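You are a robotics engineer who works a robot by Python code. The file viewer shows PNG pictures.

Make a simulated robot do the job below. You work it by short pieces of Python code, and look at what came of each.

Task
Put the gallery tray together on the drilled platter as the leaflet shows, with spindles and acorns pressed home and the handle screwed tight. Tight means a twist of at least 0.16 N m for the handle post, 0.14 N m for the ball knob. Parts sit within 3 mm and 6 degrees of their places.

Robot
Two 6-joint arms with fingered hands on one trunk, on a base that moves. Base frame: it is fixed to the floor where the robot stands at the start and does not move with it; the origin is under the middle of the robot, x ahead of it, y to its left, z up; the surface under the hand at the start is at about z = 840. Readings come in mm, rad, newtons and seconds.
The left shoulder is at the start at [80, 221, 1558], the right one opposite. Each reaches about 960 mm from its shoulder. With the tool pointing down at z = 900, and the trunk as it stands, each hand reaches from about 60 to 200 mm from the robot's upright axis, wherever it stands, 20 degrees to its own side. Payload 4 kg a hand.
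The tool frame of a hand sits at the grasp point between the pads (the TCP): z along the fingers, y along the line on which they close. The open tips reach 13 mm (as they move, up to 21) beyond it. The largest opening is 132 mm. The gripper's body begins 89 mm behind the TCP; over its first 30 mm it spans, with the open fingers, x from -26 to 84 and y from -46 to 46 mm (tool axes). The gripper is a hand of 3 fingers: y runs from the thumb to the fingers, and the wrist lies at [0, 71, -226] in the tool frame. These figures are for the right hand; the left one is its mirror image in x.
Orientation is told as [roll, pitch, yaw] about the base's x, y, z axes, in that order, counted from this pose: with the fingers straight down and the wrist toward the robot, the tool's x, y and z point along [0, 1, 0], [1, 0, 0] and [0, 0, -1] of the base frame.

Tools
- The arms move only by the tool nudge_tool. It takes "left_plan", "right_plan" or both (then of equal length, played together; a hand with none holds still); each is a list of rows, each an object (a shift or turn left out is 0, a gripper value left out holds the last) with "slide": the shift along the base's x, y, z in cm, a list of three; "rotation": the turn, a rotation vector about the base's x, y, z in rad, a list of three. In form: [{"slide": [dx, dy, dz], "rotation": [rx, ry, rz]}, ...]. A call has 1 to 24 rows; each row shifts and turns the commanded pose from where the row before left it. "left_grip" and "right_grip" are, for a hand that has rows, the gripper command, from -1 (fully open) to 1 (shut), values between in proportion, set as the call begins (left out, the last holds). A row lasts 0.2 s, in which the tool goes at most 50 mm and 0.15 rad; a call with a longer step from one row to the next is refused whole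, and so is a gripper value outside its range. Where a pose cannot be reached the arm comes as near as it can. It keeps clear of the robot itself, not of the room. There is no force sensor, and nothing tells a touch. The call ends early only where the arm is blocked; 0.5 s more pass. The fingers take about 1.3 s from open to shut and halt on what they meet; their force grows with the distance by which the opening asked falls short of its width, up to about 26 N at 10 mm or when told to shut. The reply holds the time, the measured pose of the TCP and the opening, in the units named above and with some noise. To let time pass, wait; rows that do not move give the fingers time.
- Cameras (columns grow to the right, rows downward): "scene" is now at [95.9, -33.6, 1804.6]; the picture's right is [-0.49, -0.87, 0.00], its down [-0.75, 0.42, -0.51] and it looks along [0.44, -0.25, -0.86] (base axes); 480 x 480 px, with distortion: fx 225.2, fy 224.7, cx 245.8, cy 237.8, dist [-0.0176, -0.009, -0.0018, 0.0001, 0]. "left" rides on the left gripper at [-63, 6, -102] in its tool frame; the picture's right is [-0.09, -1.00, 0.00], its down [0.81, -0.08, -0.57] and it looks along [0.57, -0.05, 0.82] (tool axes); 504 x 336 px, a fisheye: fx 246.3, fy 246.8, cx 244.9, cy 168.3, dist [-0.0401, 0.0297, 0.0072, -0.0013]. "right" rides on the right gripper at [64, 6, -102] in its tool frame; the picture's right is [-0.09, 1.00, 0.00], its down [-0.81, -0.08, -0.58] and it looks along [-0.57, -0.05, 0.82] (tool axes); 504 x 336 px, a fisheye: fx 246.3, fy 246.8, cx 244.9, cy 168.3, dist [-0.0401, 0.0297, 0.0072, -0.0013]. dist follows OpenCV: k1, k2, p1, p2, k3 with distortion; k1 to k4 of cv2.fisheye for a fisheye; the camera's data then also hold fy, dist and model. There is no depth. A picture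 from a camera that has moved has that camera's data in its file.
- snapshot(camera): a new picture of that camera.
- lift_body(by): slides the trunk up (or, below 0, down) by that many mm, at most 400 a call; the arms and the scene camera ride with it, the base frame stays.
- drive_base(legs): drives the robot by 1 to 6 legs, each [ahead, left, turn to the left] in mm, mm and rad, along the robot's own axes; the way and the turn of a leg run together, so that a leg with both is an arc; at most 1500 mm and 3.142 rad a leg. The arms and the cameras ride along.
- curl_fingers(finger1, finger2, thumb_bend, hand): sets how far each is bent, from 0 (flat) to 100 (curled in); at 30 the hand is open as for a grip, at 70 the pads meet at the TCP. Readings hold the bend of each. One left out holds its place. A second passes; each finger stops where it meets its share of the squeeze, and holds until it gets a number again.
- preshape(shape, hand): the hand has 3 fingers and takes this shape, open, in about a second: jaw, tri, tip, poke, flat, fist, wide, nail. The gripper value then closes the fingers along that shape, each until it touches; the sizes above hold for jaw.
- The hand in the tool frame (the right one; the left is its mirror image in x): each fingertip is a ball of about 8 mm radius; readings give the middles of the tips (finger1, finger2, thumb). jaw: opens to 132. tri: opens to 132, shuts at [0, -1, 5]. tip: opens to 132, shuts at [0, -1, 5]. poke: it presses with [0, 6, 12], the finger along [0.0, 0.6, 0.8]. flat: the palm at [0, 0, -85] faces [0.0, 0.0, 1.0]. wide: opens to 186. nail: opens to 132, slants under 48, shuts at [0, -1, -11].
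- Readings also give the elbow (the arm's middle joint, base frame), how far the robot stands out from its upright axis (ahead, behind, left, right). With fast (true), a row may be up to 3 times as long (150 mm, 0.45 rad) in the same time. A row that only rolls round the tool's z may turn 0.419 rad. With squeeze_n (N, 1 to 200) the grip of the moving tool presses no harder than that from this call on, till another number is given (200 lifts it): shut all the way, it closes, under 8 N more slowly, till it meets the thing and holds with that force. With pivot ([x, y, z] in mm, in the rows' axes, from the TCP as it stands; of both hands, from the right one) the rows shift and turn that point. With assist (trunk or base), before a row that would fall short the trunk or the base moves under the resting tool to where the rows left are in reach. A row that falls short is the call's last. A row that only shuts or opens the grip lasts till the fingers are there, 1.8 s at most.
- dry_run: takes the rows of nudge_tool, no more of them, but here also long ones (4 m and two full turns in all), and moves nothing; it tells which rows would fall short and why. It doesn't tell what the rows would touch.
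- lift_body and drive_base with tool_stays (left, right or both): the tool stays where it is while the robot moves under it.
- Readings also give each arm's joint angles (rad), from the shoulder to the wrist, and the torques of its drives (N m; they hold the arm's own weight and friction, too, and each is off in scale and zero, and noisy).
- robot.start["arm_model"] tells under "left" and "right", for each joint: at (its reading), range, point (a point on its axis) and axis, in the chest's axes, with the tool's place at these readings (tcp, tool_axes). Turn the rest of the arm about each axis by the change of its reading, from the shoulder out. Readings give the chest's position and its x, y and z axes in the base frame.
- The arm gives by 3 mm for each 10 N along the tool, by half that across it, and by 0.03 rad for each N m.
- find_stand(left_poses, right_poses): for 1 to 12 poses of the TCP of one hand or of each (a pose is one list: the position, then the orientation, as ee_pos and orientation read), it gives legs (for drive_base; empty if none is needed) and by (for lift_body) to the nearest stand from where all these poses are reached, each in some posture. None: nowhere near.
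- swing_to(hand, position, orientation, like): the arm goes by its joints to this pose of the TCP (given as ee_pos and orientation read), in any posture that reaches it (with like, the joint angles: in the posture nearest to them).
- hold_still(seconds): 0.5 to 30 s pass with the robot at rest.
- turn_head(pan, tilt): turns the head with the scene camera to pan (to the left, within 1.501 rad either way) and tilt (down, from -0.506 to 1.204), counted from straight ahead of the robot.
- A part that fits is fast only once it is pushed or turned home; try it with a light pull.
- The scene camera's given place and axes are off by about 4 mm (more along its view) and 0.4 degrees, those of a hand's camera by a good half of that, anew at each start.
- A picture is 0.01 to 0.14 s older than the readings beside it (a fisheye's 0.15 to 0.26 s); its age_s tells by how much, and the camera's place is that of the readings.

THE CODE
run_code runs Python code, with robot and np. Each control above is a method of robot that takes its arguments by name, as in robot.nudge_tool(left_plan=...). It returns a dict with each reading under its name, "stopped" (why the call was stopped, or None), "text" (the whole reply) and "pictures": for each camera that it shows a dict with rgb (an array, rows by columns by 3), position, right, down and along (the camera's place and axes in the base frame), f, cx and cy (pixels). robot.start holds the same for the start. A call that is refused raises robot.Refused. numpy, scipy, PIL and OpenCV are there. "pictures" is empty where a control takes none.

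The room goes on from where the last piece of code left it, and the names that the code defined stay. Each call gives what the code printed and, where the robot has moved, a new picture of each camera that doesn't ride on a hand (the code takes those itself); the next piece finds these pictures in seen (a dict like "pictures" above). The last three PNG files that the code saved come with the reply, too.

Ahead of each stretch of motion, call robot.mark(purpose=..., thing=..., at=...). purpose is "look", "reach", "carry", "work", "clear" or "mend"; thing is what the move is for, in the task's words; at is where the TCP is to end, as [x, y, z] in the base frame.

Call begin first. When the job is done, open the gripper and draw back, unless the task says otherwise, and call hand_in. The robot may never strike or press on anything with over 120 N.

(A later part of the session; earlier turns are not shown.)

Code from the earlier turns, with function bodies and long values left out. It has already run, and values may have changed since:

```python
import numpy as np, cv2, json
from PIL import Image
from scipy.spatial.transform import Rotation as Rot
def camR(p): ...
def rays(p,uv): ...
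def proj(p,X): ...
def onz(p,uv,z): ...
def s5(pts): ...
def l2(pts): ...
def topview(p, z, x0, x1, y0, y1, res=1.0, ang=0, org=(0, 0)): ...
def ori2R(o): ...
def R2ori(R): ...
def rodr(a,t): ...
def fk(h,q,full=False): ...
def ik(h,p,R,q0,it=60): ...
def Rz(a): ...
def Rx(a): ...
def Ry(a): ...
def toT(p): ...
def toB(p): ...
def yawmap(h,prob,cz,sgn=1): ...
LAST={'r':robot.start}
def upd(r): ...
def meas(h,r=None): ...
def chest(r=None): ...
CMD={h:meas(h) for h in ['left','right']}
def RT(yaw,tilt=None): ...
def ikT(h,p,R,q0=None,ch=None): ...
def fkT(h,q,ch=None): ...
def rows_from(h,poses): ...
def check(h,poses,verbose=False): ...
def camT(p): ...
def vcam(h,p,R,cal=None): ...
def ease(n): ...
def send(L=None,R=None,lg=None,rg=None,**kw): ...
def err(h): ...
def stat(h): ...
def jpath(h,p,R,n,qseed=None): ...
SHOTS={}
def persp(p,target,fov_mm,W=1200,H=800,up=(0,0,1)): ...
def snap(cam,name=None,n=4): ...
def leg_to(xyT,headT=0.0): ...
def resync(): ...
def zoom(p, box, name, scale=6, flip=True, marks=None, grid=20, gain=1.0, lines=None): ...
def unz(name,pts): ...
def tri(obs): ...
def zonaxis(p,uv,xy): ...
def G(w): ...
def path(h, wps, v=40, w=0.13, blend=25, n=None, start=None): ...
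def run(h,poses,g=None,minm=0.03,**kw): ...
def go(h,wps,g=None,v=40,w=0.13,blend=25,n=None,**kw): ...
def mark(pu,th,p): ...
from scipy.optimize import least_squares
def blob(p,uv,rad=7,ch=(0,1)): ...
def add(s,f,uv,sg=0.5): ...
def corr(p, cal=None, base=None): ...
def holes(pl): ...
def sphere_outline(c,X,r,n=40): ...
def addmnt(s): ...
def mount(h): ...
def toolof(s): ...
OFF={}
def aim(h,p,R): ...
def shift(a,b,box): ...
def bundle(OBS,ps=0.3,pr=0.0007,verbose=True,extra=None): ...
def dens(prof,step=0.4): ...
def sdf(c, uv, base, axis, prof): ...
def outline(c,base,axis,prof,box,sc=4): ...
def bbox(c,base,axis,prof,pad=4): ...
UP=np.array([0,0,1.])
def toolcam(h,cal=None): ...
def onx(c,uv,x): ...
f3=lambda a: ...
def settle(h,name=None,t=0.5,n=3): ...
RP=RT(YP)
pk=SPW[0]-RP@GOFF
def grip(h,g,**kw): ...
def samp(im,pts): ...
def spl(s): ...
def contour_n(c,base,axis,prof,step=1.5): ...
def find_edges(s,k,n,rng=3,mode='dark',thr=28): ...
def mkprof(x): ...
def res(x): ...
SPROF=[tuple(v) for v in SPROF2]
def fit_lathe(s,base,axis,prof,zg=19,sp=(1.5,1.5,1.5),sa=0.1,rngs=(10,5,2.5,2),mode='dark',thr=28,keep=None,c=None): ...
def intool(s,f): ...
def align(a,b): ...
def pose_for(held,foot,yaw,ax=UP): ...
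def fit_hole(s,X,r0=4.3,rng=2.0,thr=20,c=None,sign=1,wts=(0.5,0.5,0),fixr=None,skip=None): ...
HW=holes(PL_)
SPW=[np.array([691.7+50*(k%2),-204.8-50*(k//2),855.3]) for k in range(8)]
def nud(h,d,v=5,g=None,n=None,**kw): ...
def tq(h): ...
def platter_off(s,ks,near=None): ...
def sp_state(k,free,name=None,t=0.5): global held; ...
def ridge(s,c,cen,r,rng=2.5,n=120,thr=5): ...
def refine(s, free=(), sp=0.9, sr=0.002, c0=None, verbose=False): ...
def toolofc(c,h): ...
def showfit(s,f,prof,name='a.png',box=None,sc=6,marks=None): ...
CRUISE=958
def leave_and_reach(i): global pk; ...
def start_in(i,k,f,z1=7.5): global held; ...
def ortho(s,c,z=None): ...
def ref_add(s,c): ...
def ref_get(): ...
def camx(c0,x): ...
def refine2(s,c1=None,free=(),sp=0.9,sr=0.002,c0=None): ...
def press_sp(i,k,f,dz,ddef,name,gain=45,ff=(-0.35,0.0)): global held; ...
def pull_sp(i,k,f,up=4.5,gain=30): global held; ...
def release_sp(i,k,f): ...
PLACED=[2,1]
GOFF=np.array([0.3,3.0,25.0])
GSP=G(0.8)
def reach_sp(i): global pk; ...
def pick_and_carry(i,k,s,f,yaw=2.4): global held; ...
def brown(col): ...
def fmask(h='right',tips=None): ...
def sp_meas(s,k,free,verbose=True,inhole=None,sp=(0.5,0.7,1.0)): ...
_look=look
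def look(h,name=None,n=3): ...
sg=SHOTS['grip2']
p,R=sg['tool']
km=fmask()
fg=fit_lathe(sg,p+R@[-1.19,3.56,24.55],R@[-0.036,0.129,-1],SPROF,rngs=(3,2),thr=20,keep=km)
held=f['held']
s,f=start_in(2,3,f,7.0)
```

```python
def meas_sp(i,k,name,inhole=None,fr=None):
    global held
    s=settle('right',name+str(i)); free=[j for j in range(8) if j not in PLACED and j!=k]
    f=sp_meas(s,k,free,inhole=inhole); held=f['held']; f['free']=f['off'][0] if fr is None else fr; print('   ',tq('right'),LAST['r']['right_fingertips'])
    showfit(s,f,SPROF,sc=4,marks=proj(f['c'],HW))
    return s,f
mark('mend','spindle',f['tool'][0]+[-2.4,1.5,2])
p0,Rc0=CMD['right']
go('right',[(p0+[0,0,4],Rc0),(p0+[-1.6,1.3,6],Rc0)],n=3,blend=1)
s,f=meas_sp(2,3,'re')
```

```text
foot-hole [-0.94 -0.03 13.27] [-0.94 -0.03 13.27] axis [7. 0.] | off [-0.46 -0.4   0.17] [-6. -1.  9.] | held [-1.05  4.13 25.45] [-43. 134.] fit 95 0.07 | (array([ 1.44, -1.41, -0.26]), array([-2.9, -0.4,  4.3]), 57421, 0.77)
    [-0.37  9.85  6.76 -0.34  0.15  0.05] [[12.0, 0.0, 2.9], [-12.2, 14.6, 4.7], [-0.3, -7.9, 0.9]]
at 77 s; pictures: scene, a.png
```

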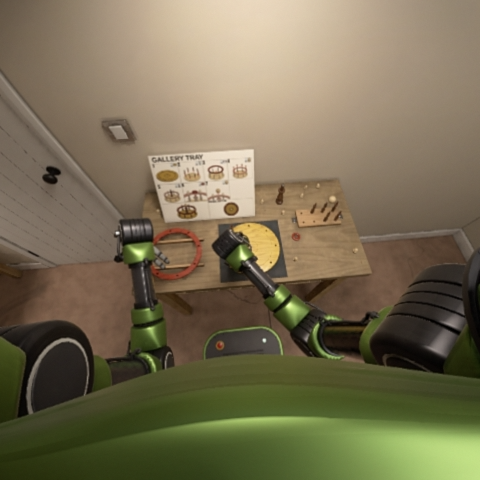

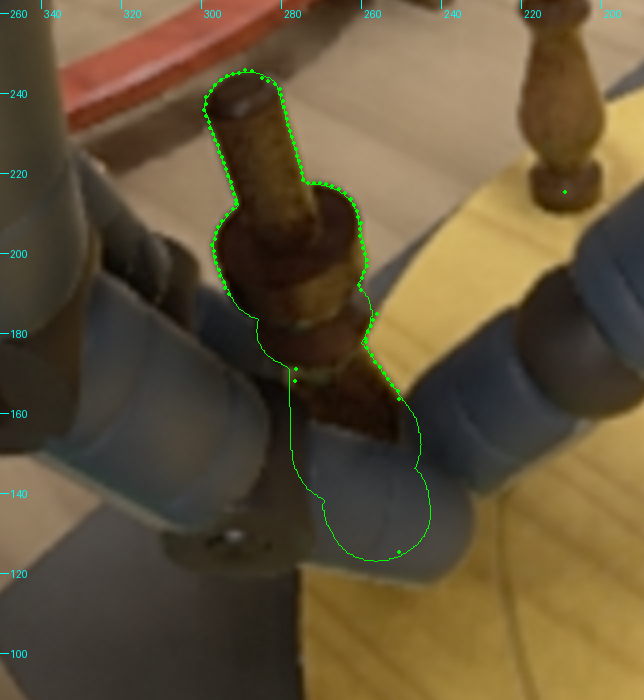

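```python
fr=f['free']; mark('work','spindle',f['tool'][0]-[0,0,12.5])
nud('right',[0.3,0,-7],n=3)
s,f=meas_sp(2,3,'in',fr=fr)
```

```text
foot-hole [0.22 0.08 8.32] [0.22 0.08 8.32] axis [-11. -28.] | off [ 0.14 -1.15  1.99] [-4. -2.  8.] | held [-1.82  4.5  25.31] [-12. 132.] fit 92 0.06 | (array([ 1.04, -0.8 , -1.42]), array([-2.4,  1. ,  4.1]), 56470, 0.74)
    [-0.3   7.16  5.66 -0.47 -0.05 -0.13] [[12.0, 1.1, 2.0], [-12.2, 14.6, 4.7], [0.2, -6.9, 2.2]]
at 78 s; pictures: scene, a.png
```

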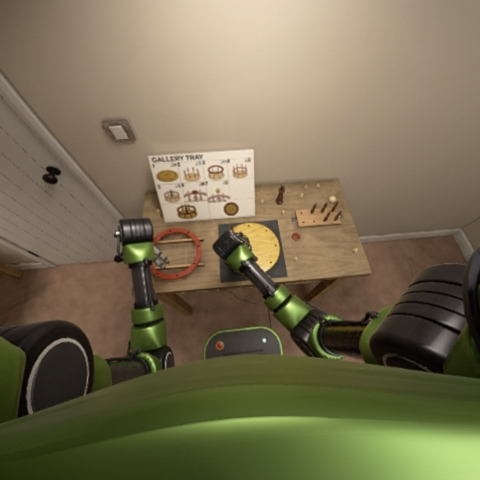

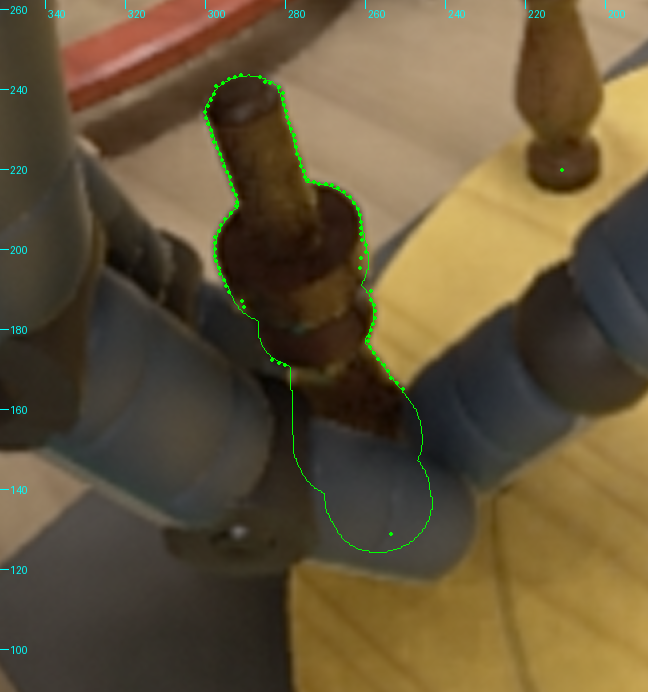

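```python
def press_sp(i,k,f,dz,ddef,name,gain=30,ff=(-0.35,-0.05)):
    lat=np.r_[-(f['axis'][:2]-[0,0.003])*gain,0]; FF=np.array([ff[0],ff[1],0])*ddef; p0,Rc0=CMD['right']
    go('right',[(p0+lat*0.8+FF*0.2+[0,0,-0.2*dz],Rc0),(p0+lat+FF+[0,0,-dz],Rc0)],v=3.5,blend=1)
    return meas_sp(i,k,name,fr=f['free'])
s,f=press_sp(2,3,f,9,4,'pa')
```

```text
foot-hole [0.14 0.07 3.83] [0.27 0.5  3.87] axis [-5.  4.] | off [ 1.26 -1.22  6.29] [-3. -5.  8.] | held [-1.15  4.24 25.03] [-44. 145.] fit 97 0.07 | (array([ 0.69, -1.83, -1.09]), array([-2.3,  0.5,  2.6]), 54450, 0.71)
    [-1.82  3.55  1.56  0.6   0.09  0.08] [[12.3, -0.4, 2.6], [-12.2, 14.6, 4.7], [0.2, -6.9, 2.2]]
at 80 s; pictures: scene, a.png
```

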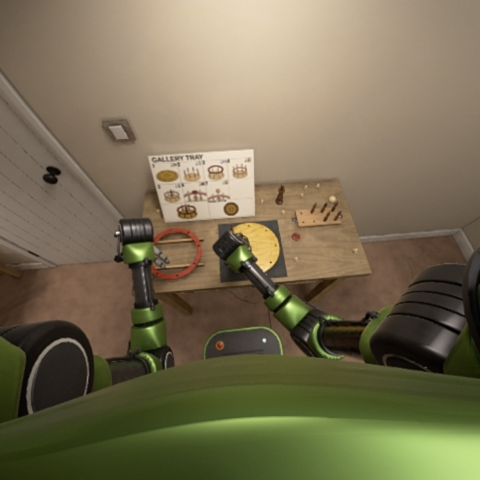

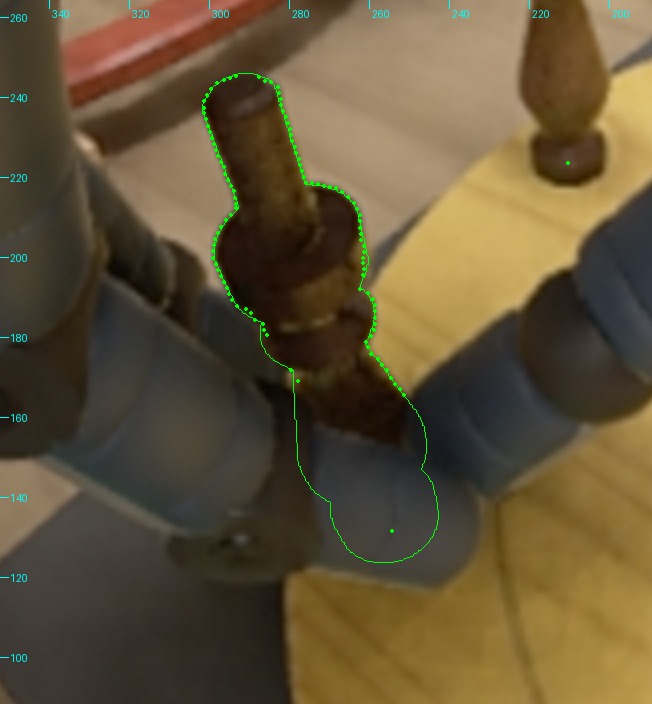

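```python
s,f=press_sp(2,3,f,8.5,5,'pb',ff=(-0.25,-0.05))
```

```text
foot-hole [ 0.05  0.15 -0.3 ] [ 0.21  0.76 -0.29] axis [ 8. 48.] | off [ 3.29 -0.58  9.53] [ 4. -8.  5.] | held [-0.14  4.97 23.98] [-93. 165.] fit 105 0.07 | (array([ 0.37, -1.73,  0.21]), array([-3.2,  0.2,  3.8]), 52694, 0.69)
    [-1.52 -0.49 -0.1   0.83 -0.46 -0.21] [[11.6, -0.4, 1.2], [-11.7, 16.6, 5.4], [0.0, -5.8, 1.0]]
at 82 s; pictures: scene, a.png
```

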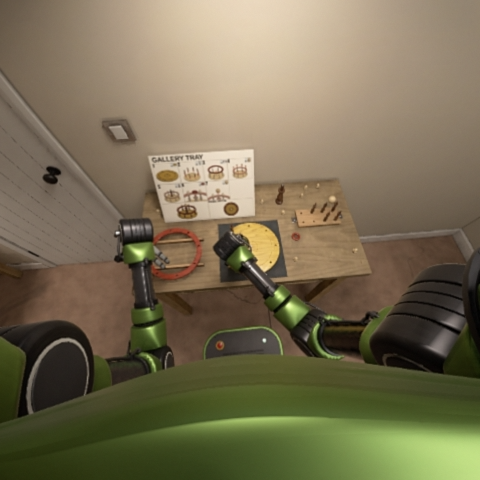

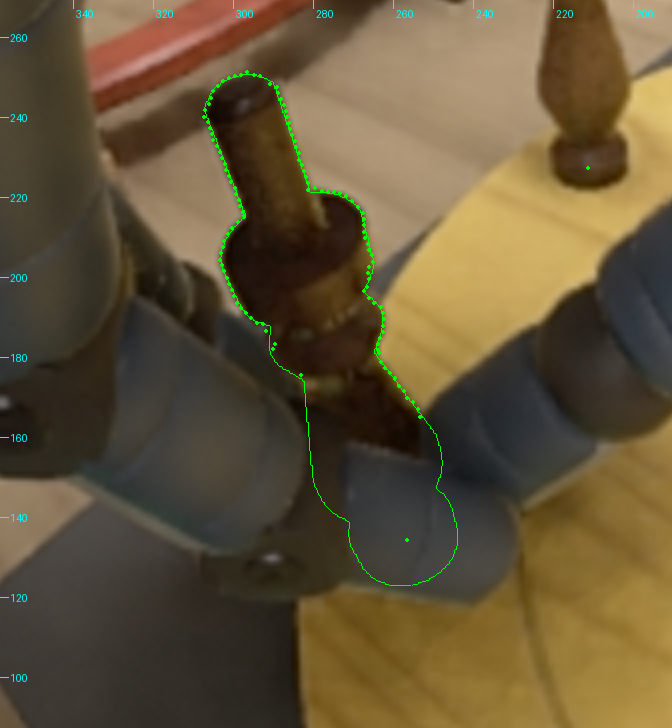

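```python
nud('right',[0,-4,0.5],v=2)
s,f=meas_sp(2,3,'st',fr=f['free'])
```

```text
foot-hole [ 0.16  0.12 -0.19] [ 0.24  0.37 -0.13] axis [-6. 30.] | off [3.16 2.67 8.84] [ 10. -10.   6.] | held [-0.74  5.22 23.76] [-76. 167.] fit 108 0.07 | (array([-0.03, -0.61, -1.66]), array([-1.6,  1.8,  3.4]), 53130, 0.69)
    [-0.15 -2.57 -2.08 -0.27 -1.65 -0.84] [[11.6, -0.4, 1.2], [-12.3, 17.0, 5.1], [0.0, -6.1, -0.4]]
at 83 s; pictures: scene, a.png
```

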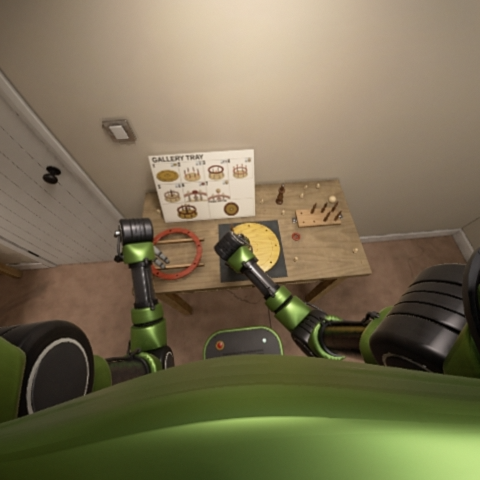

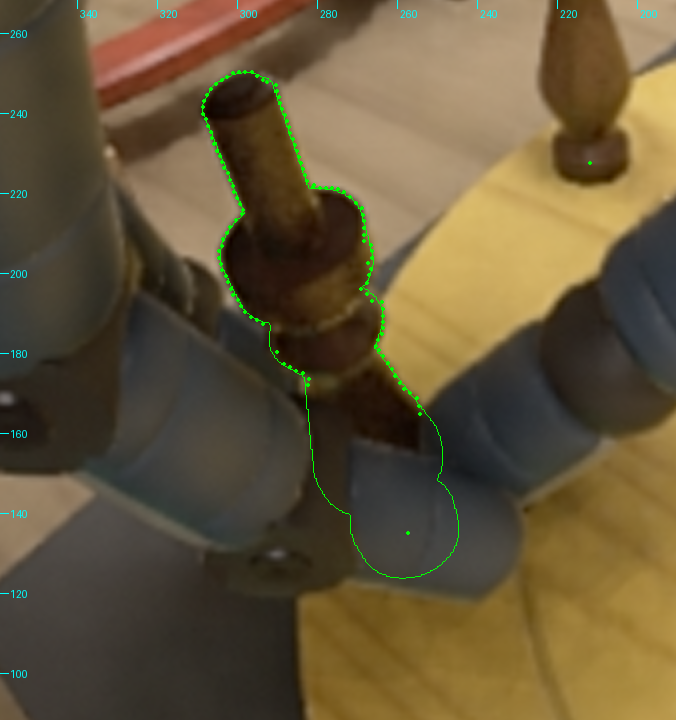

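```python
def seated_fit(s,k,c,ax=UP,z=0.6,keep=None,rngs=(5,2.5,2)):
    return fit_lathe(s,HW[k]+[0.2,0.05,z],ax,SPROF,zg=0,sp=(0.15,0.15,0.08),rngs=rngs,thr=15,c=c,keep=keep)
for nm,k,ax in [('c4',2,[.01,0,1]),('c5',2,[0,.015,1]),('c6',2,[0,.015,1]),('pb1',1,[-.01,.03,1]),('pull1',1,[0,.02,1]),('st1',1,[0,.01,1]),('rel1',1,[0,.01,1]),('pb2',3,[0,.03,1]),('st2',3,[-.01,.02,1])]:
    sh=SHOTS[nm]; c=refine2(sh,free=[0,4] if k==3 else [0]); ff=seated_fit(sh,k,c,ax,keep=fmask(tips=sh.get('tips',[[12,0,2],[-12,12,4],[0,-10,1]])) if nm!='rel1' else None)
    o=''
    if k!=2: f2=seated_fit(sh,2,c); o=(f2['base']-HW[2],(f2['axis'][:2]*1000).round(0))
    print(nm,ff['base']-HW[k],(ff['axis'][:2]*1000).round(0),round(ff['med'],3),o)
for nm in ['hov2','re2']:
    sh=SHOTS[nm]; c=refine2(sh,free=[0,4]); f2=seated_fit(sh,2,c); print(nm,(f2['base']-HW[2],(f2['axis'][:2]*1000).round(0)))
```

```text
c4 [0.19 0.12 0.62] [10. -0.] 0.063 
c5 [0.14 0.08 0.62] [ 2. 19.] 0.066 
c6 [0.15 0.05 0.62] [ 7. 18.] 0.052 
pb1 [0.2  0.08 0.61] [-10.  30.] 0.059 (array([0.44, 0.25, 0.62]), array([-0., 19.]))
pull1 [0.14 0.14 0.6 ] [-4. 28.] 0.084 (array([0.59, 0.14, 1.13]), array([-4., 10.]))
st1 [0.19 0.08 0.6 ] [1. 7.] 0.067 (array([0.62, 0.13, 0.97]), array([ 2., 14.]))
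rel1 [ 0.54 -0.01  0.58] [ 1. 10.] 0.078 (array([0.5 , 0.22, 0.64]), array([-2., 17.]))
pb2 [ 0.05  0.15 -0.17] [ 7. 45.] 0.084 (array([0.37, 0.01, 0.58]), array([-0.,  4.]))
st2 [0.13 0.09 0.  ] [-8. 26.] 0.06 (array([ 0.28, -0.01,  0.59]), array([0., 4.]))
hov2 (array([0.27, 0.04, 0.58]), array([ 6., 12.]))
re2 (array([0.33, 0.04, 0.59]), array([4., 9.]))
at 83 s; pictures: none, as the robot has not moved
```

```python
def fit_lathe(s,base,axis,prof,zg=19,sp=(1.5,1.5,1.5),sa=0.1,rngs=(10,5,2.5,2),mode='dark',thr=28,keep=None,c=None):
    c=c or corr(s); axis=np.array(axis,float)/np.linalg.norm(axis); g0=np.array(base,float)+axis*zg
    def un(x):
        a=axis+np.r_[x[3:5],0]; a/=np.linalg.norm(a); return g0+x[:3]-a*zg,a
    x=np.zeros(6)
    for rg in rngs:
        b,a=un(x); k,n=contour_n(c,b,a,prof)
        if keep is not None: m=keep(k); k,n=k[m],n[m]
        if len(k)<10: return None
        e=find_edges(s,k,n,rg,mode,thr)
        if len(e)<10: return None
        fs=0.15*max(1,rg/2)
        def res(x):
            r=(sdf(c,e,*un(x),prof)-x[5])/fs
            r=np.sign(r)*np.sqrt(2*(np.sqrt(1+r*r)-1) if rg>3 else np.log1p(r*r))
            return np.r_[r*0.7,x[:3]/sp,x[3:5]/sa,x[5]/0.06]
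        so=least_squares(res,x,x_scale=[1,1,1,.02,.02,.1]); x=so.x
    b,a=un(x); d=sdf(c,e,b,a,prof)-x[5]
    return dict(base=b,axis=a,e=e,med=np.median(np.abs(d)),n=len(e),inl=int((np.abs(d)<0.3).sum()),sd=np.sqrt(np.diag(np.linalg.inv(so.jac.T@so.jac))),bias=x[5])
for nm,k,ax in [('c6',2,[0,.015,1]),('pb1',1,[-.01,.03,1]),('rel1',1,[0,.01,1]),('pb2',3,[0,.03,1]),('st2',3,[-.01,.02,1])]:
    sh=SHOTS[nm]; c=refine2(sh,free=[0,4] if k==3 else [0]); ff=seated_fit(sh,k,c,ax,keep=fmask(tips=sh.get('tips',[[12,0,2],[-12,12,4],[0,-10,1]])) if nm!='rel1' else None)
    o=''
    if k!=2: f2=seated_fit(sh,2,c); o=(f2['base']-HW[2],(f2['axis'][:2]*1000).round(0))
    print(nm,ff['base']-HW[k],(ff['axis'][:2]*1000).round(0),round(ff['med'],3),round(ff['bias'],2),o)
f_=sp_meas(s,3,[0,4])
```

```text
c6 [0.16 0.06 0.61] [ 7. 18.] 0.051 0.02 
pb1 [0.2  0.09 0.61] [-10.  30.] 0.056 0.01 (array([0.43, 0.24, 0.62]), array([ 0., 19.]))
rel1 [ 0.42 -0.04  0.6 ] [ 3. 10.] 0.078 -0.02 (array([0.45, 0.23, 0.63]), array([-1., 17.]))
pb2 [0.11 0.12 0.58] [-2. 29.] 0.084 -0.07 (array([ 0.31, -0.03,  0.6 ]), array([1., 4.]))
st2 [0.15 0.09 0.59] [-14.  13.] 0.059 -0.05 (array([ 0.25, -0.01,  0.59]), array([3., 7.]))
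foot-hole [ 0.17  0.1  -0.11] [ 0.21  0.48 -0.15] axis [-7. 29.] | off [3.16 2.67 8.84] [ 10. -10.   6.] | held [-0.74  5.2  23.68] [-74. 167.] fit 105 0.06 | (array([-0.03, -0.61, -1.66]), array([-1.6,  1.8,  3.4]), 53130, 0.69)
at 83 s; pictures: none, as the robot has not moved
```

```python
def pull_sp(i,k,f,up=4.0,pre=None):
    neutral=f['tool'][0]-f['free']+np.r_[-f['axis'][:2]*20,0]; p0,Rc0=CMD['right']
    P1=[] if pre is None else path('right',[(p0+pre,Rc0)],n=2)+[(p0+pre,Rc0)]
    run('right',P1+path('right',[(neutral+[0,0,up],Rc0)],v=6,start=P1[-1] if P1 else None))
    return meas_sp(i,k,'pull',True,f['free'])
s,f=pull_sp(2,3,f,pre=np.array([2,-1.5,0]))
if f['d'][2]<1.6: s,f=release_sp(2,3,f); ff=seated_fit(s,3,f['c'],f['axis']); print('seated',(ff['axis'][:2]*1000).round(0),ff['med'])
```

```text
foot-hole [0.12 0.11 4.55] [-1.31 -0.65  3.39] axis [-5. 19.] | off [-0.31  0.28 -0.71] [-2. -1.  6.] | held [-0.89  5.66 22.16] [-52. 158.] fit 50 0.08 | (array([ 1.43, -0.61, -1.08]), array([-0.8,  0.5,  0.6]), 54663, 0.7)
    [-0.65 10.73  7.7  -0.75 -0.01 -0.12] [[11.8, -2.2, 1.6], [-12.2, 16.3, 6.3], [0.0, -6.1, -0.4]]
at 85 s; pictures: scene, a.png
```

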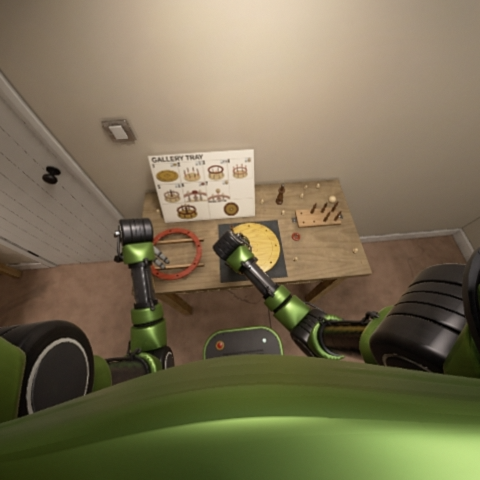

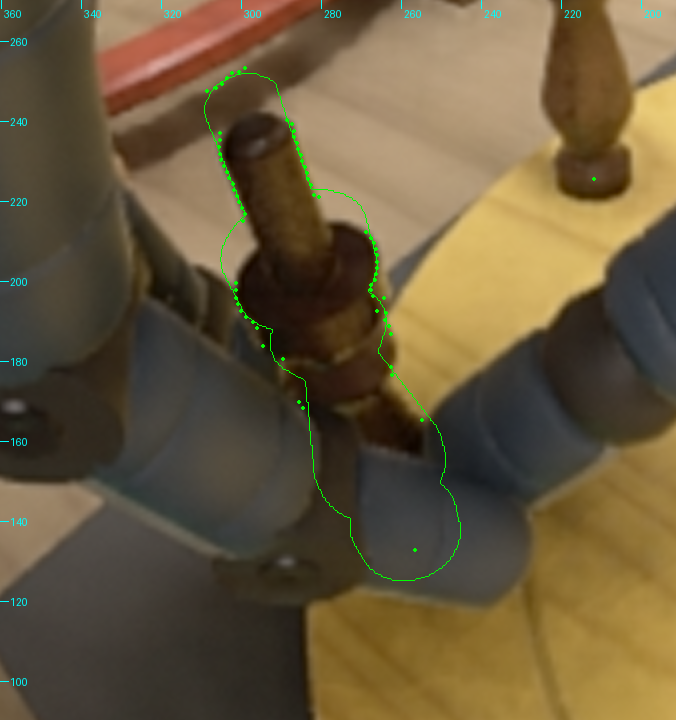

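```python
WORLD={'last':None}
def sp_meas(s,k,free,verbose=True,inhole=None):
    c=refine2(s,free=free); p,R=toolofc(c,'right'); km=fmask(tips=s.get('tips'))
    starts=[(p+R@held[0],R@held[1])]
    if inhole and WORLD['last'] is not None: starts.append(WORLD['last'])
    fs=[fit_lathe(s,b,a,SPROF,rngs=(7,4,2.5,2),thr=15,c=c,keep=km,sp=(0.7,0.7,1.5)) for b,a in starts]
    f=max([x for x in fs if x],key=lambda x:x['inl'])
    f['d0']=f['base']-HW[k]
    if (f['d0'][2]<8 and np.linalg.norm(f['d0'][:2])<2.5) if inhole is None else inhole:
        hgt=f['d0'][2]; zg=-(hgt+2); g=HW[k]+[0.2,0.05,-2]; ax=f['base']+f['axis']*60-g; ax/=np.linalg.norm(ax)
        f2=fit_lathe(s,g-ax*zg,ax,SPROF,zg=zg,sp=(0.15,0.15,2),rngs=(2.5,2),thr=15,c=c,keep=km); f2['d0']=f['d0']; f=f2
        if f['base'][2]-HW[k][2]<1.3:
            f3=seated_fit(s,k,c,f['axis'],keep=km,rngs=(2.5,2)); f['axis']=(f['axis']+f3['axis'])/2
    WORLD['last']=(f['base'],f['axis'])
    f['held']=(R.T@(f['base']-p),R.T@f['axis']); f['d']=f['base']-HW[k]; f['tool']=(p,R); f['c']=c
    f['off']=(p-s['cmd'][0],Rot.from_matrix(R@s['cmd'][1].T).as_rotvec())
    if verbose: print('foot-hole',f['d'],f['d0'],'axis',(f['axis'][:2]*1000).round(0),'| off',f['off'][0],(f['off'][1]*1000).round(0),'| held',f['held'][0],(f['held'][1][:2]*1000).round(0),'fit',f['inl'],round(f['med'],2),'|',c['info'][:4])
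    return f
fr=f['free']; WORLD['last']=(HW[3]+[0,0,0.6],np.array([-0.005,0.015,1]))
f=sp_meas(s,3,[0,4],inhole=True); f['free']=fr; held=f['held']
if f['d'][2]<1.6: s,f=release_sp(2,3,f); ff=seated_fit(s,3,f['c'],f['axis']); print('seated',(ff['axis'][:2]*1000).round(0),ff['med'])
```

```text
foot-hole [0.12 0.1  0.46] [0.07 0.14 0.42] axis [-8. 10.] | off [-0.31  0.28 -0.71] [-2. -1.  6.] | held [-0.72  5.07 26.2 ] [-44. 155.] fit 86 0.07 | (array([ 1.43, -0.61, -1.08]), array([-0.8,  0.5,  0.6]), 54663, 0.7)
foot-hole [-0.11  0.29  0.68] [-0.29  0.32  0.66] axis [ 1. 33.] | off [-0.45 -0.23 -0.07] [-3. -0.  5.] | held [-1.2   5.52 26.71] [-67. 162.] fit 136 0.08 | (array([ 1.46, -0.6 , -0.79]), array([-0.3,  1.1,  0.9]), 55139, 0.76)
  placed 2 [-0.03  0.07  0.9 ] [4. 8.] 134 0.09
seated [ 2. 34.] 0.0873169157486739
at 88 s; pictures: scene, a.png
```

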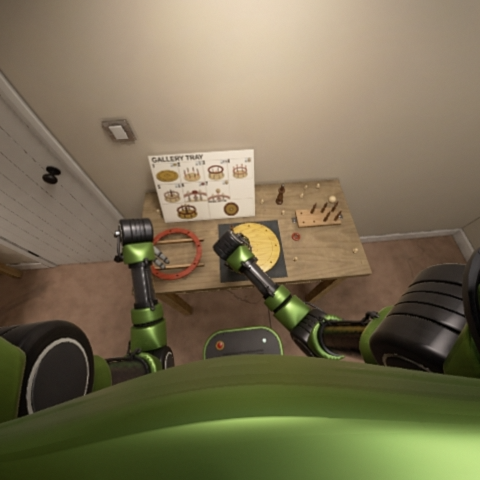

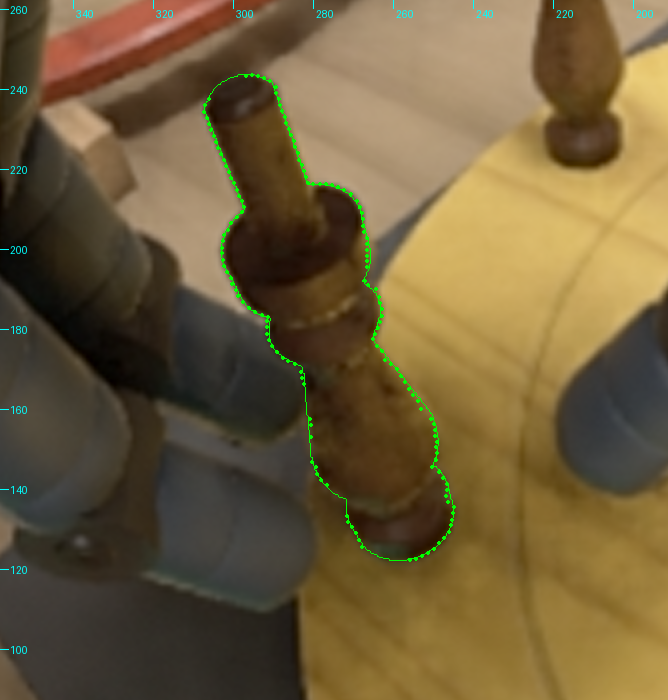

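```python
p,R=f['tool']; t2=p+R@np.array([-12,s['tips'][1][1],s['tips'][1][2]]); print(s['tips'],t2-HW[3])
sh=HW[3]+[0.2,0,53.5]           # shoulder of an upright spindle
dirn=np.array([0.03,1,0]); dirn/=np.linalg.norm(dirn)
tgt=sh+dirn*(7.4+8-2.2)          # fingertip middle
d=tgt-t2; print(d)
p0,Rc0=CMD['right']; mark('mend','spindle',p+d)
go('right',[(p0+[d[0],0.5,d[2]],Rc0),(p0+d,Rc0)],v=9,blend=2)
s=settle('right','push2'); c=refine2(s,free=[0,4]); ff=seated_fit(s,3,c,[0,0.015,1],keep=fmask(),rngs=(7,4,2)); ff['c']=c
p,R=toolofc(c,'right'); print((ff['axis'][:2]*1000).round(0),ff['inl'],ff['med'],'tip',p+R@np.array([-12,s['tips'][1][1],s['tips'][1][2]])-sh,'off',p-CMD['right'][0],s['tq'],c['info'])
showfit(s,ff,SPROF)
```

```text
[[ 12.3  23.4   5.1]
 [-12.3  22.4   4.4]
 [ -0.2 -23.1   3.8]] [-4.29 16.46 25.6 ]
[ 4.88 -3.26 27.9 ]
[  2. -14.] 79 0.07534881735367001 tip [ 0.8  12.81 -2.67] off [ 0.42 -1.05 -1.82] [-0.09  9.22  6.65 -0.59  0.09 -0.1 ] (array([-0.26,  0.21, -0.62]), array([0.1, 0.8, 0.9]), 61973, 0.87, array([0.15, 0.26, 0.19]))
at 90 s; pictures: scene, a.png
```

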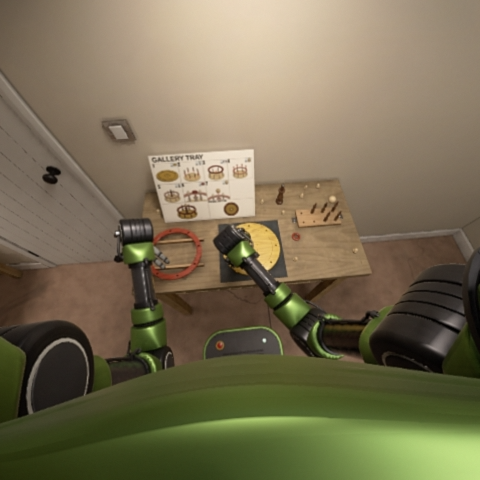

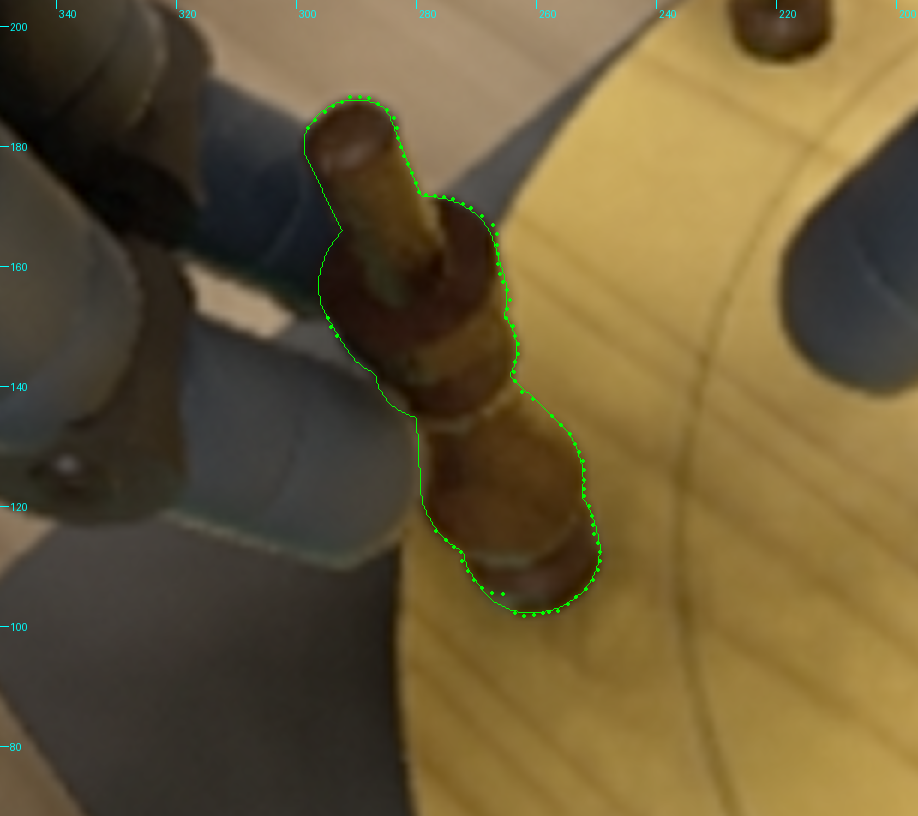

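```python
mark('clear','spindle',p+[0,0,15])
nud('right',[-2,3,14],g=G(34),n=3)
s=settle('right','after2'); c=refine2(s,free=[0,4]); ff=seated_fit(s,3,c,[0,0.01,1],keep=fmask(),rngs=(7,4,2)); ff['c']=c
print((ff['axis'][:2]*1000).round(0),ff['inl'],ff['med'],c['info'])
f2=seated_fit(s,2,c); print((f2['axis'][:2]*1000).round(0),f2['inl'])
f3=fit_lathe(s,ff['base'],ff['axis'],SPROF,c=c,rngs=(2,2),thr=15,keep=fmask()); print(f3['base']-HW[3],f3['axis'][:2]*1000)
showfit(s,ff,SPROF); ref_add(s,c)
```

```text
[  2. -18.] 90 0.07505010119936693 (array([ 0.55, -0.18, -1.13]), array([-0.3,  1.4,  1.4]), 66265, 0.88, array([0.16, 0.28, 0.19]))
[ 5. 10.] 108
[-0.11  0.05  0.56] [  3.39 -17.15]
at 92 s; pictures: scene, a.png
```

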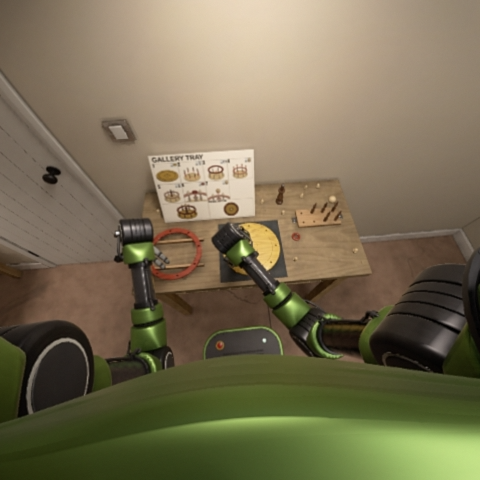

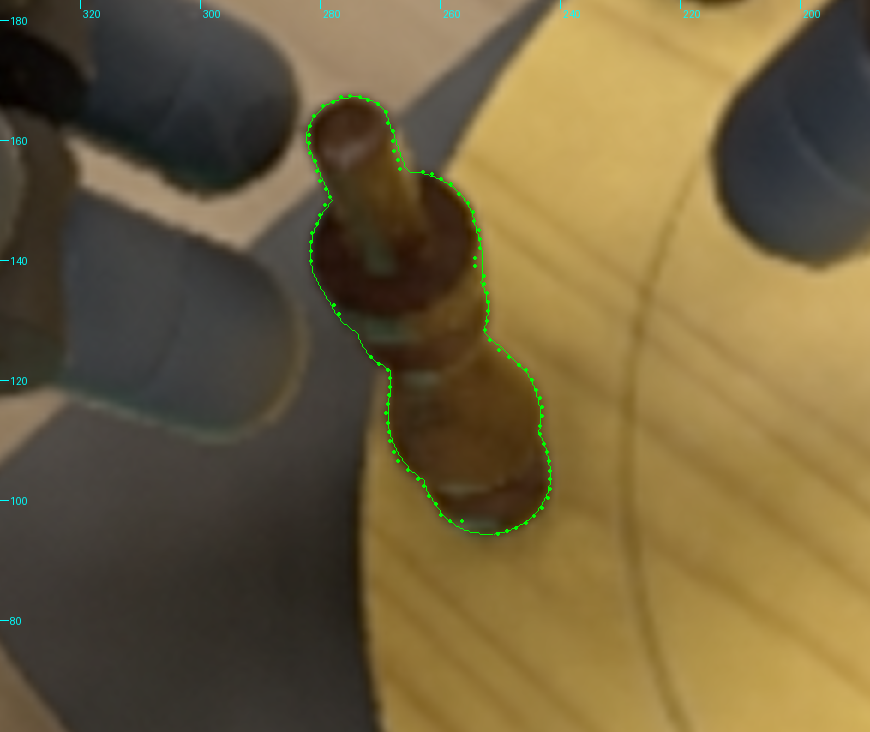

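```python
sl=settle('left','l3',n=6)
def tv(s,c,cen,half,res,z,name=None,gain=1.3):
    xs=np.arange(half,-half,-res); X,Y=np.meshgrid(xs,xs,indexing='ij'); W=np.stack([X+cen[0],Y+cen[1],np.full_like(X,z)],-1).reshape(-1,3)
    uv=proj(c,W).astype(np.float32).reshape(len(xs),len(xs),2); im=cv2.remap(s['rgbf'].astype(np.float32),uv[...,0],uv[...,1],cv2.INTER_CUBIC)
    im=(255*(np.clip(im,0,255)/255)**(1/gain)).astype(np.uint8)
    if name: Image.fromarray(im).save(name)
    return im
uvL=f3_=(np.array([1511,1007])-np.array([(821,361),(647,404),(537,544),(575,740),(792,853),(1022,766),(1082,576),(990,424)],float)+0.5)/3-0.5
uvL2=(np.array([1259,839])-np.array([(681,368),(552,401),(477,509),(510,650),(659,727),(818,668),(867,533),(805,415)],float)+0.5)/2.5-0.5
for a,b in zip(uvL,uvL2): print(tri([(corr(SHOTS['lc0']),a),(corr(SHOTS['l2']),b)]))
for z in (860,865,870):
    X=onz(corr(sl),uvL,z); cen=X.mean(0); print(z,cen,np.linalg.norm(X-cen,axis=1))
tv(sl,corr(sl),(590,375),150,0.3,865,'a.png')
zoom(SHOTS['hov1'],(380,120,504,220),'b.png',10,gain=1.3)
zoom(sl,(140,30,340,120),'c.png',7,gain=1.4)
```

```text
(array([670.72, 318.62, 871.1 ]), [0.31371070883703955, 0.31371070883692825])
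(array([694.02, 396.79, 862.6 ]), [0.5309941494910798, 0.5309941494911005])
(array([646.88, 466.6 , 863.94]), [0.05587251701900448, 0.055872517018894834])
(array([566.16, 483.86, 859.79]), [0.1444641608128394, 0.14446416081306612])
(array([496.  , 436.9 , 856.55]), [0.35531768205661507, 0.3553176820565176])
(array([478.07, 358.16, 872.01]), [0.41679596896944054, 0.4167959689694803])
(array([522.04, 292.75, 875.43]), [0.20375865434300358, 0.20375865434291254])
(array([605.86, 268.75, 864.92]), [0.4366980938069399, 0.43669809380692554])
860 [587.26 374.33 860.  ] [111.74 110.97 111.51 111.79 111.3  111.41 111.54 111.64]
865 [584.88 376.03 865.  ] [109.48 108.72 109.25 109.53 109.05 109.16 109.29 109.38]
870 [582.5  377.74 870.  ] [107.22 106.48 107.   107.27 106.8  106.91 107.03 107.12]
at 92 s; pictures: scene, a.png, b.png, c.png
```

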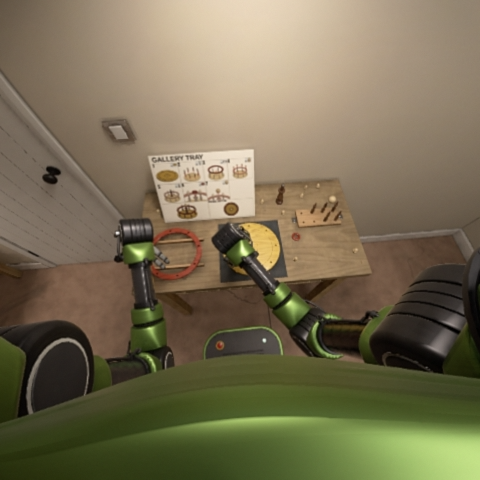

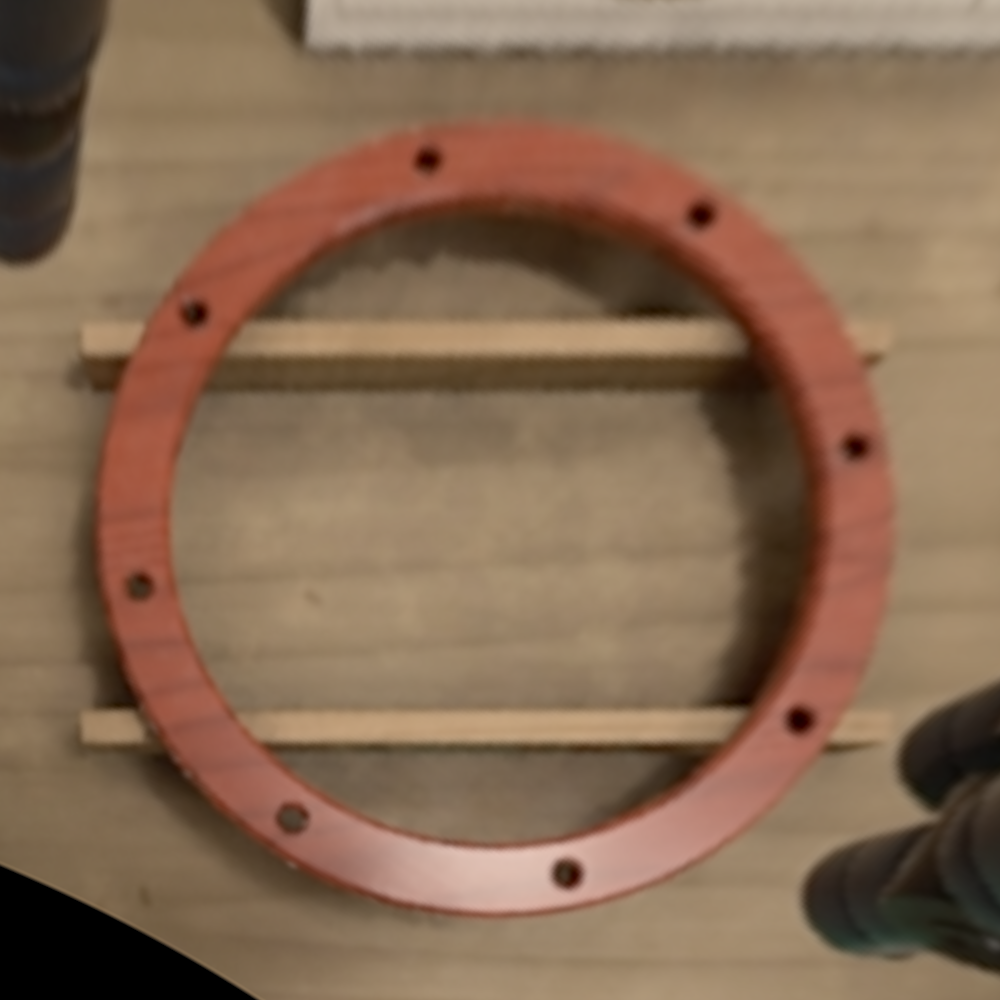

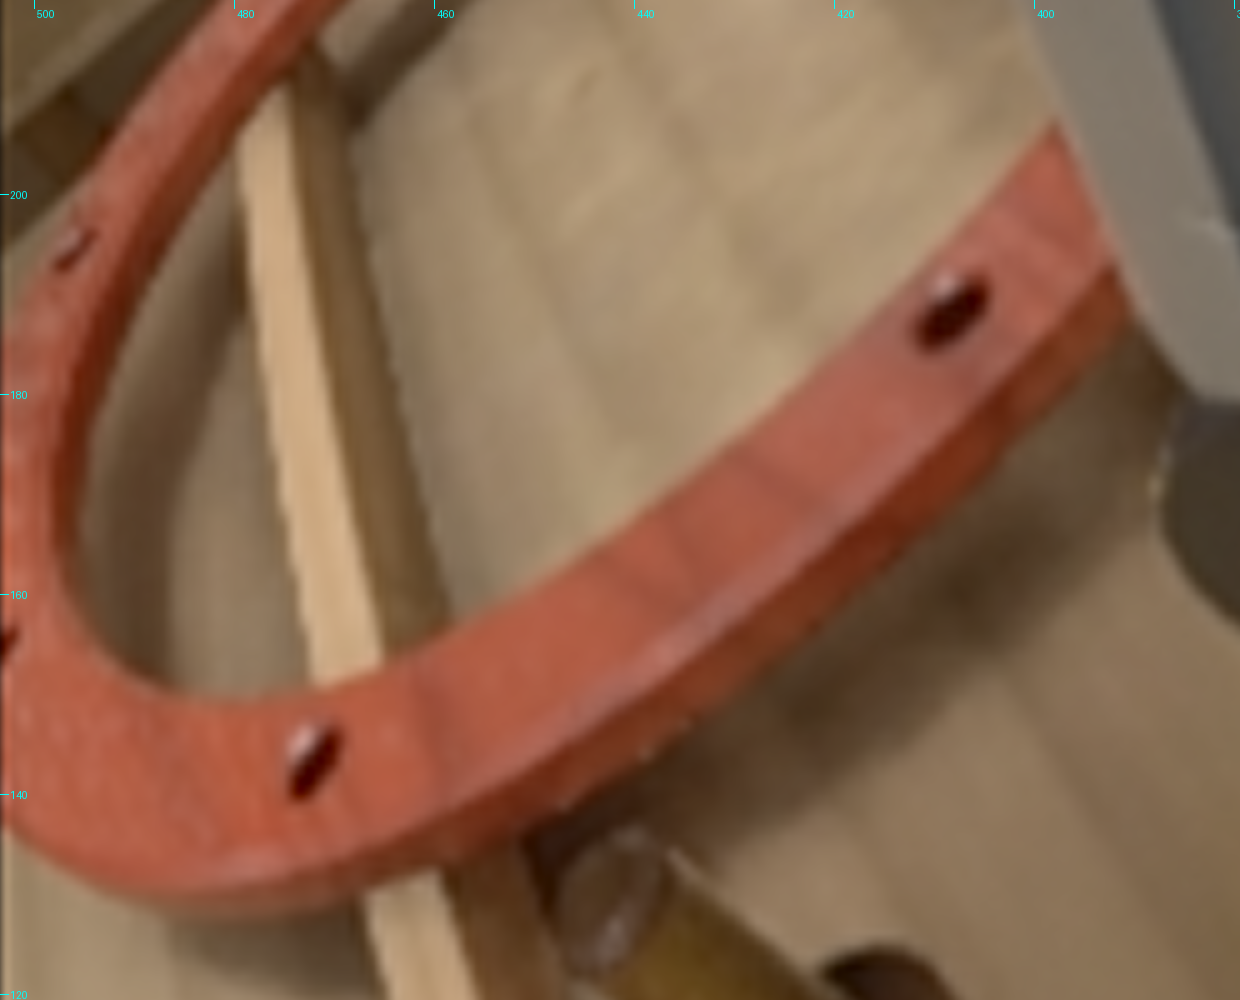

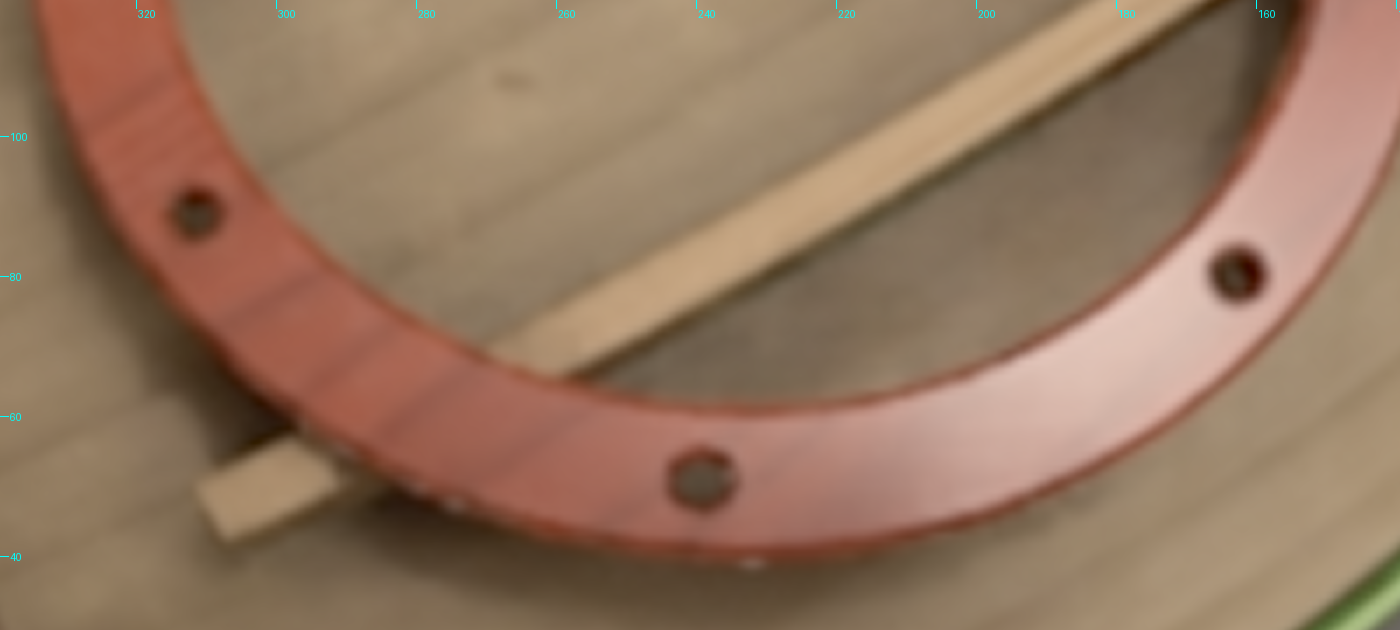

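```python
PLACED=[2,1,3]; GOFF=np.array([0.2,2.2,25.0])
def down_to_grip(i,s,f):
    R=s['tool'][1]; d=R@(intool(s,f)[0]-GOFF); p0,Rc0=CMD['right']
    go('right',[(p0+[d[0],d[1],-7],Rc0),(p0+d,Rc0)],v=10,blend=3)
    s=settle('right','at%d'%i); f=fit_lathe(s,SPW[i],UP,SPROF,sa=0.01,sp=(2,2,2),rngs=(6,3,2)); it=intool(s,f)[0]
    print('before closing',it,f['inl'])
    e=it-GOFF
    if abs(e[0])>0.8 or abs(e[1])>1.5:
        e[2]=0; nud('right',s['tool'][1]@e*0.9,n=1)
    return s,f
def close_sp(i):
    global held
    upd(robot.curl_fingers(finger1=69.5,finger2=69.5,thumb_bend=76,hand='right'))
    s=settle('right','grip%d'%i); p,R=s['tool']
    f=fit_lathe(s,p+R@[0,2.0,24.5],R@[0,0.03,-1],SPROF,rngs=(12,5,2.5,2),thr=20,keep=fmask()); held=intool(s,f)
    print('held',held[0],(held[1][:2]*1000).round(0),'fit',f['inl'],round(f['med'],2),'w',LAST['r']['right_grip_width'],LAST['r']['right_fingertips'],LAST['r']['right_bend'])
    showfit(s,f,SPROF,'b.png',sc=4)
    return s,f
s,f=reach_sp(3); s,f=down_to_grip(3,s,f); s,f=close_sp(3)
```

```text
seen at [-0.8  -0.07 -0.2 ] in tool [ 2.09  2.03 45.84] fit 123 0.06 OFF [ 0.98 -0.48 -1.08] [-5.  3.  2.]
before closing [-0.58  2.73 25.73] 158
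held [ 0.06  5.4  24.24] [-18. -67.] fit 13 0.13 w 9.4 [[12.2, 13.6, 6.9], [-11.9, 15.6, 7.0], [0.4, -6.9, 3.2]] [65.0, 64.0, 71.0]
at 100 s; pictures: scene, b.png
```

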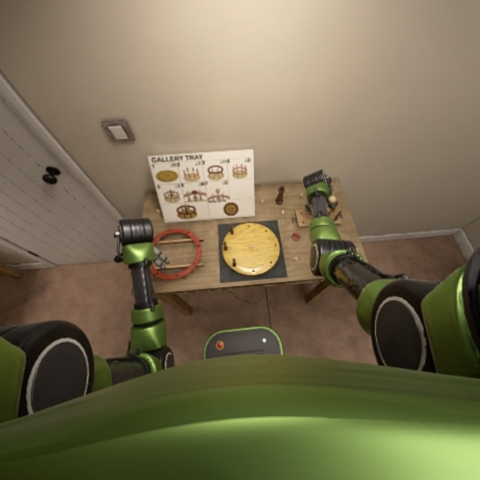

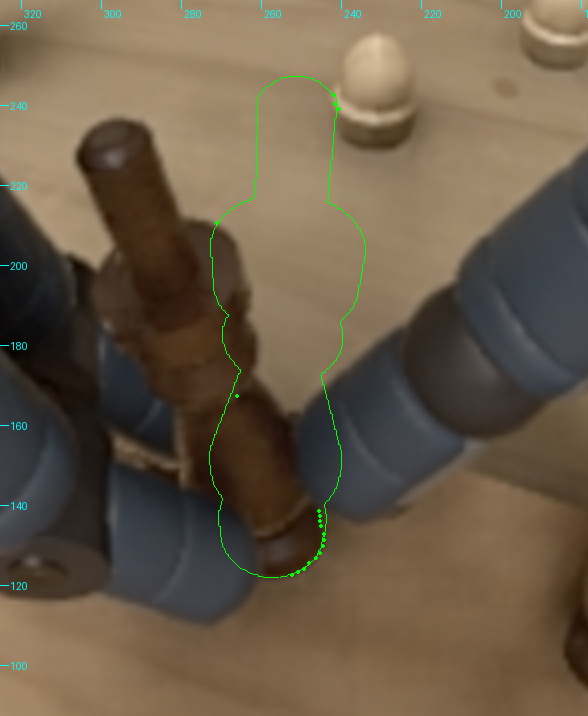

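```python
def close_sp(i,nums=(73.5,73.5,71.5)):
    global held
    upd(robot.curl_fingers(finger1=nums[0],finger2=nums[1],thumb_bend=nums[2],hand='right'))
    s=settle('right','grip%d'%i); p,R=s['tool']
    fs=[fit_lathe(s,p+R@[0,2.0,25],R@[0,ty,-1],SPROF,rngs=(8,4,2.5,2),thr=20,keep=fmask()) for ty in (0.0,0.06,0.12,0.18)]
    f=max([x for x in fs if x],key=lambda x:x['inl']); held=intool(s,f)
    print('held',held[0],(held[1][:2]*1000).round(0),'fit',f['inl'],round(f['med'],2),'w',LAST['r']['right_grip_width'],LAST['r']['right_fingertips'],LAST['r']['right_bend'])
    showfit(s,f,SPROF,'b.png',sc=4)
    return s,f
s,f=close_sp(3)
```

```text
held [-0.63  4.14 25.83] [-21.  88.] fit 110 0.05 w 6.5 [[12.0, 9.4, 3.9], [-11.4, 13.6, 6.5], [-0.1, -8.1, 4.0]] [70.0, 66.0, 70.0]
at 102 s; pictures: scene, b.png
```

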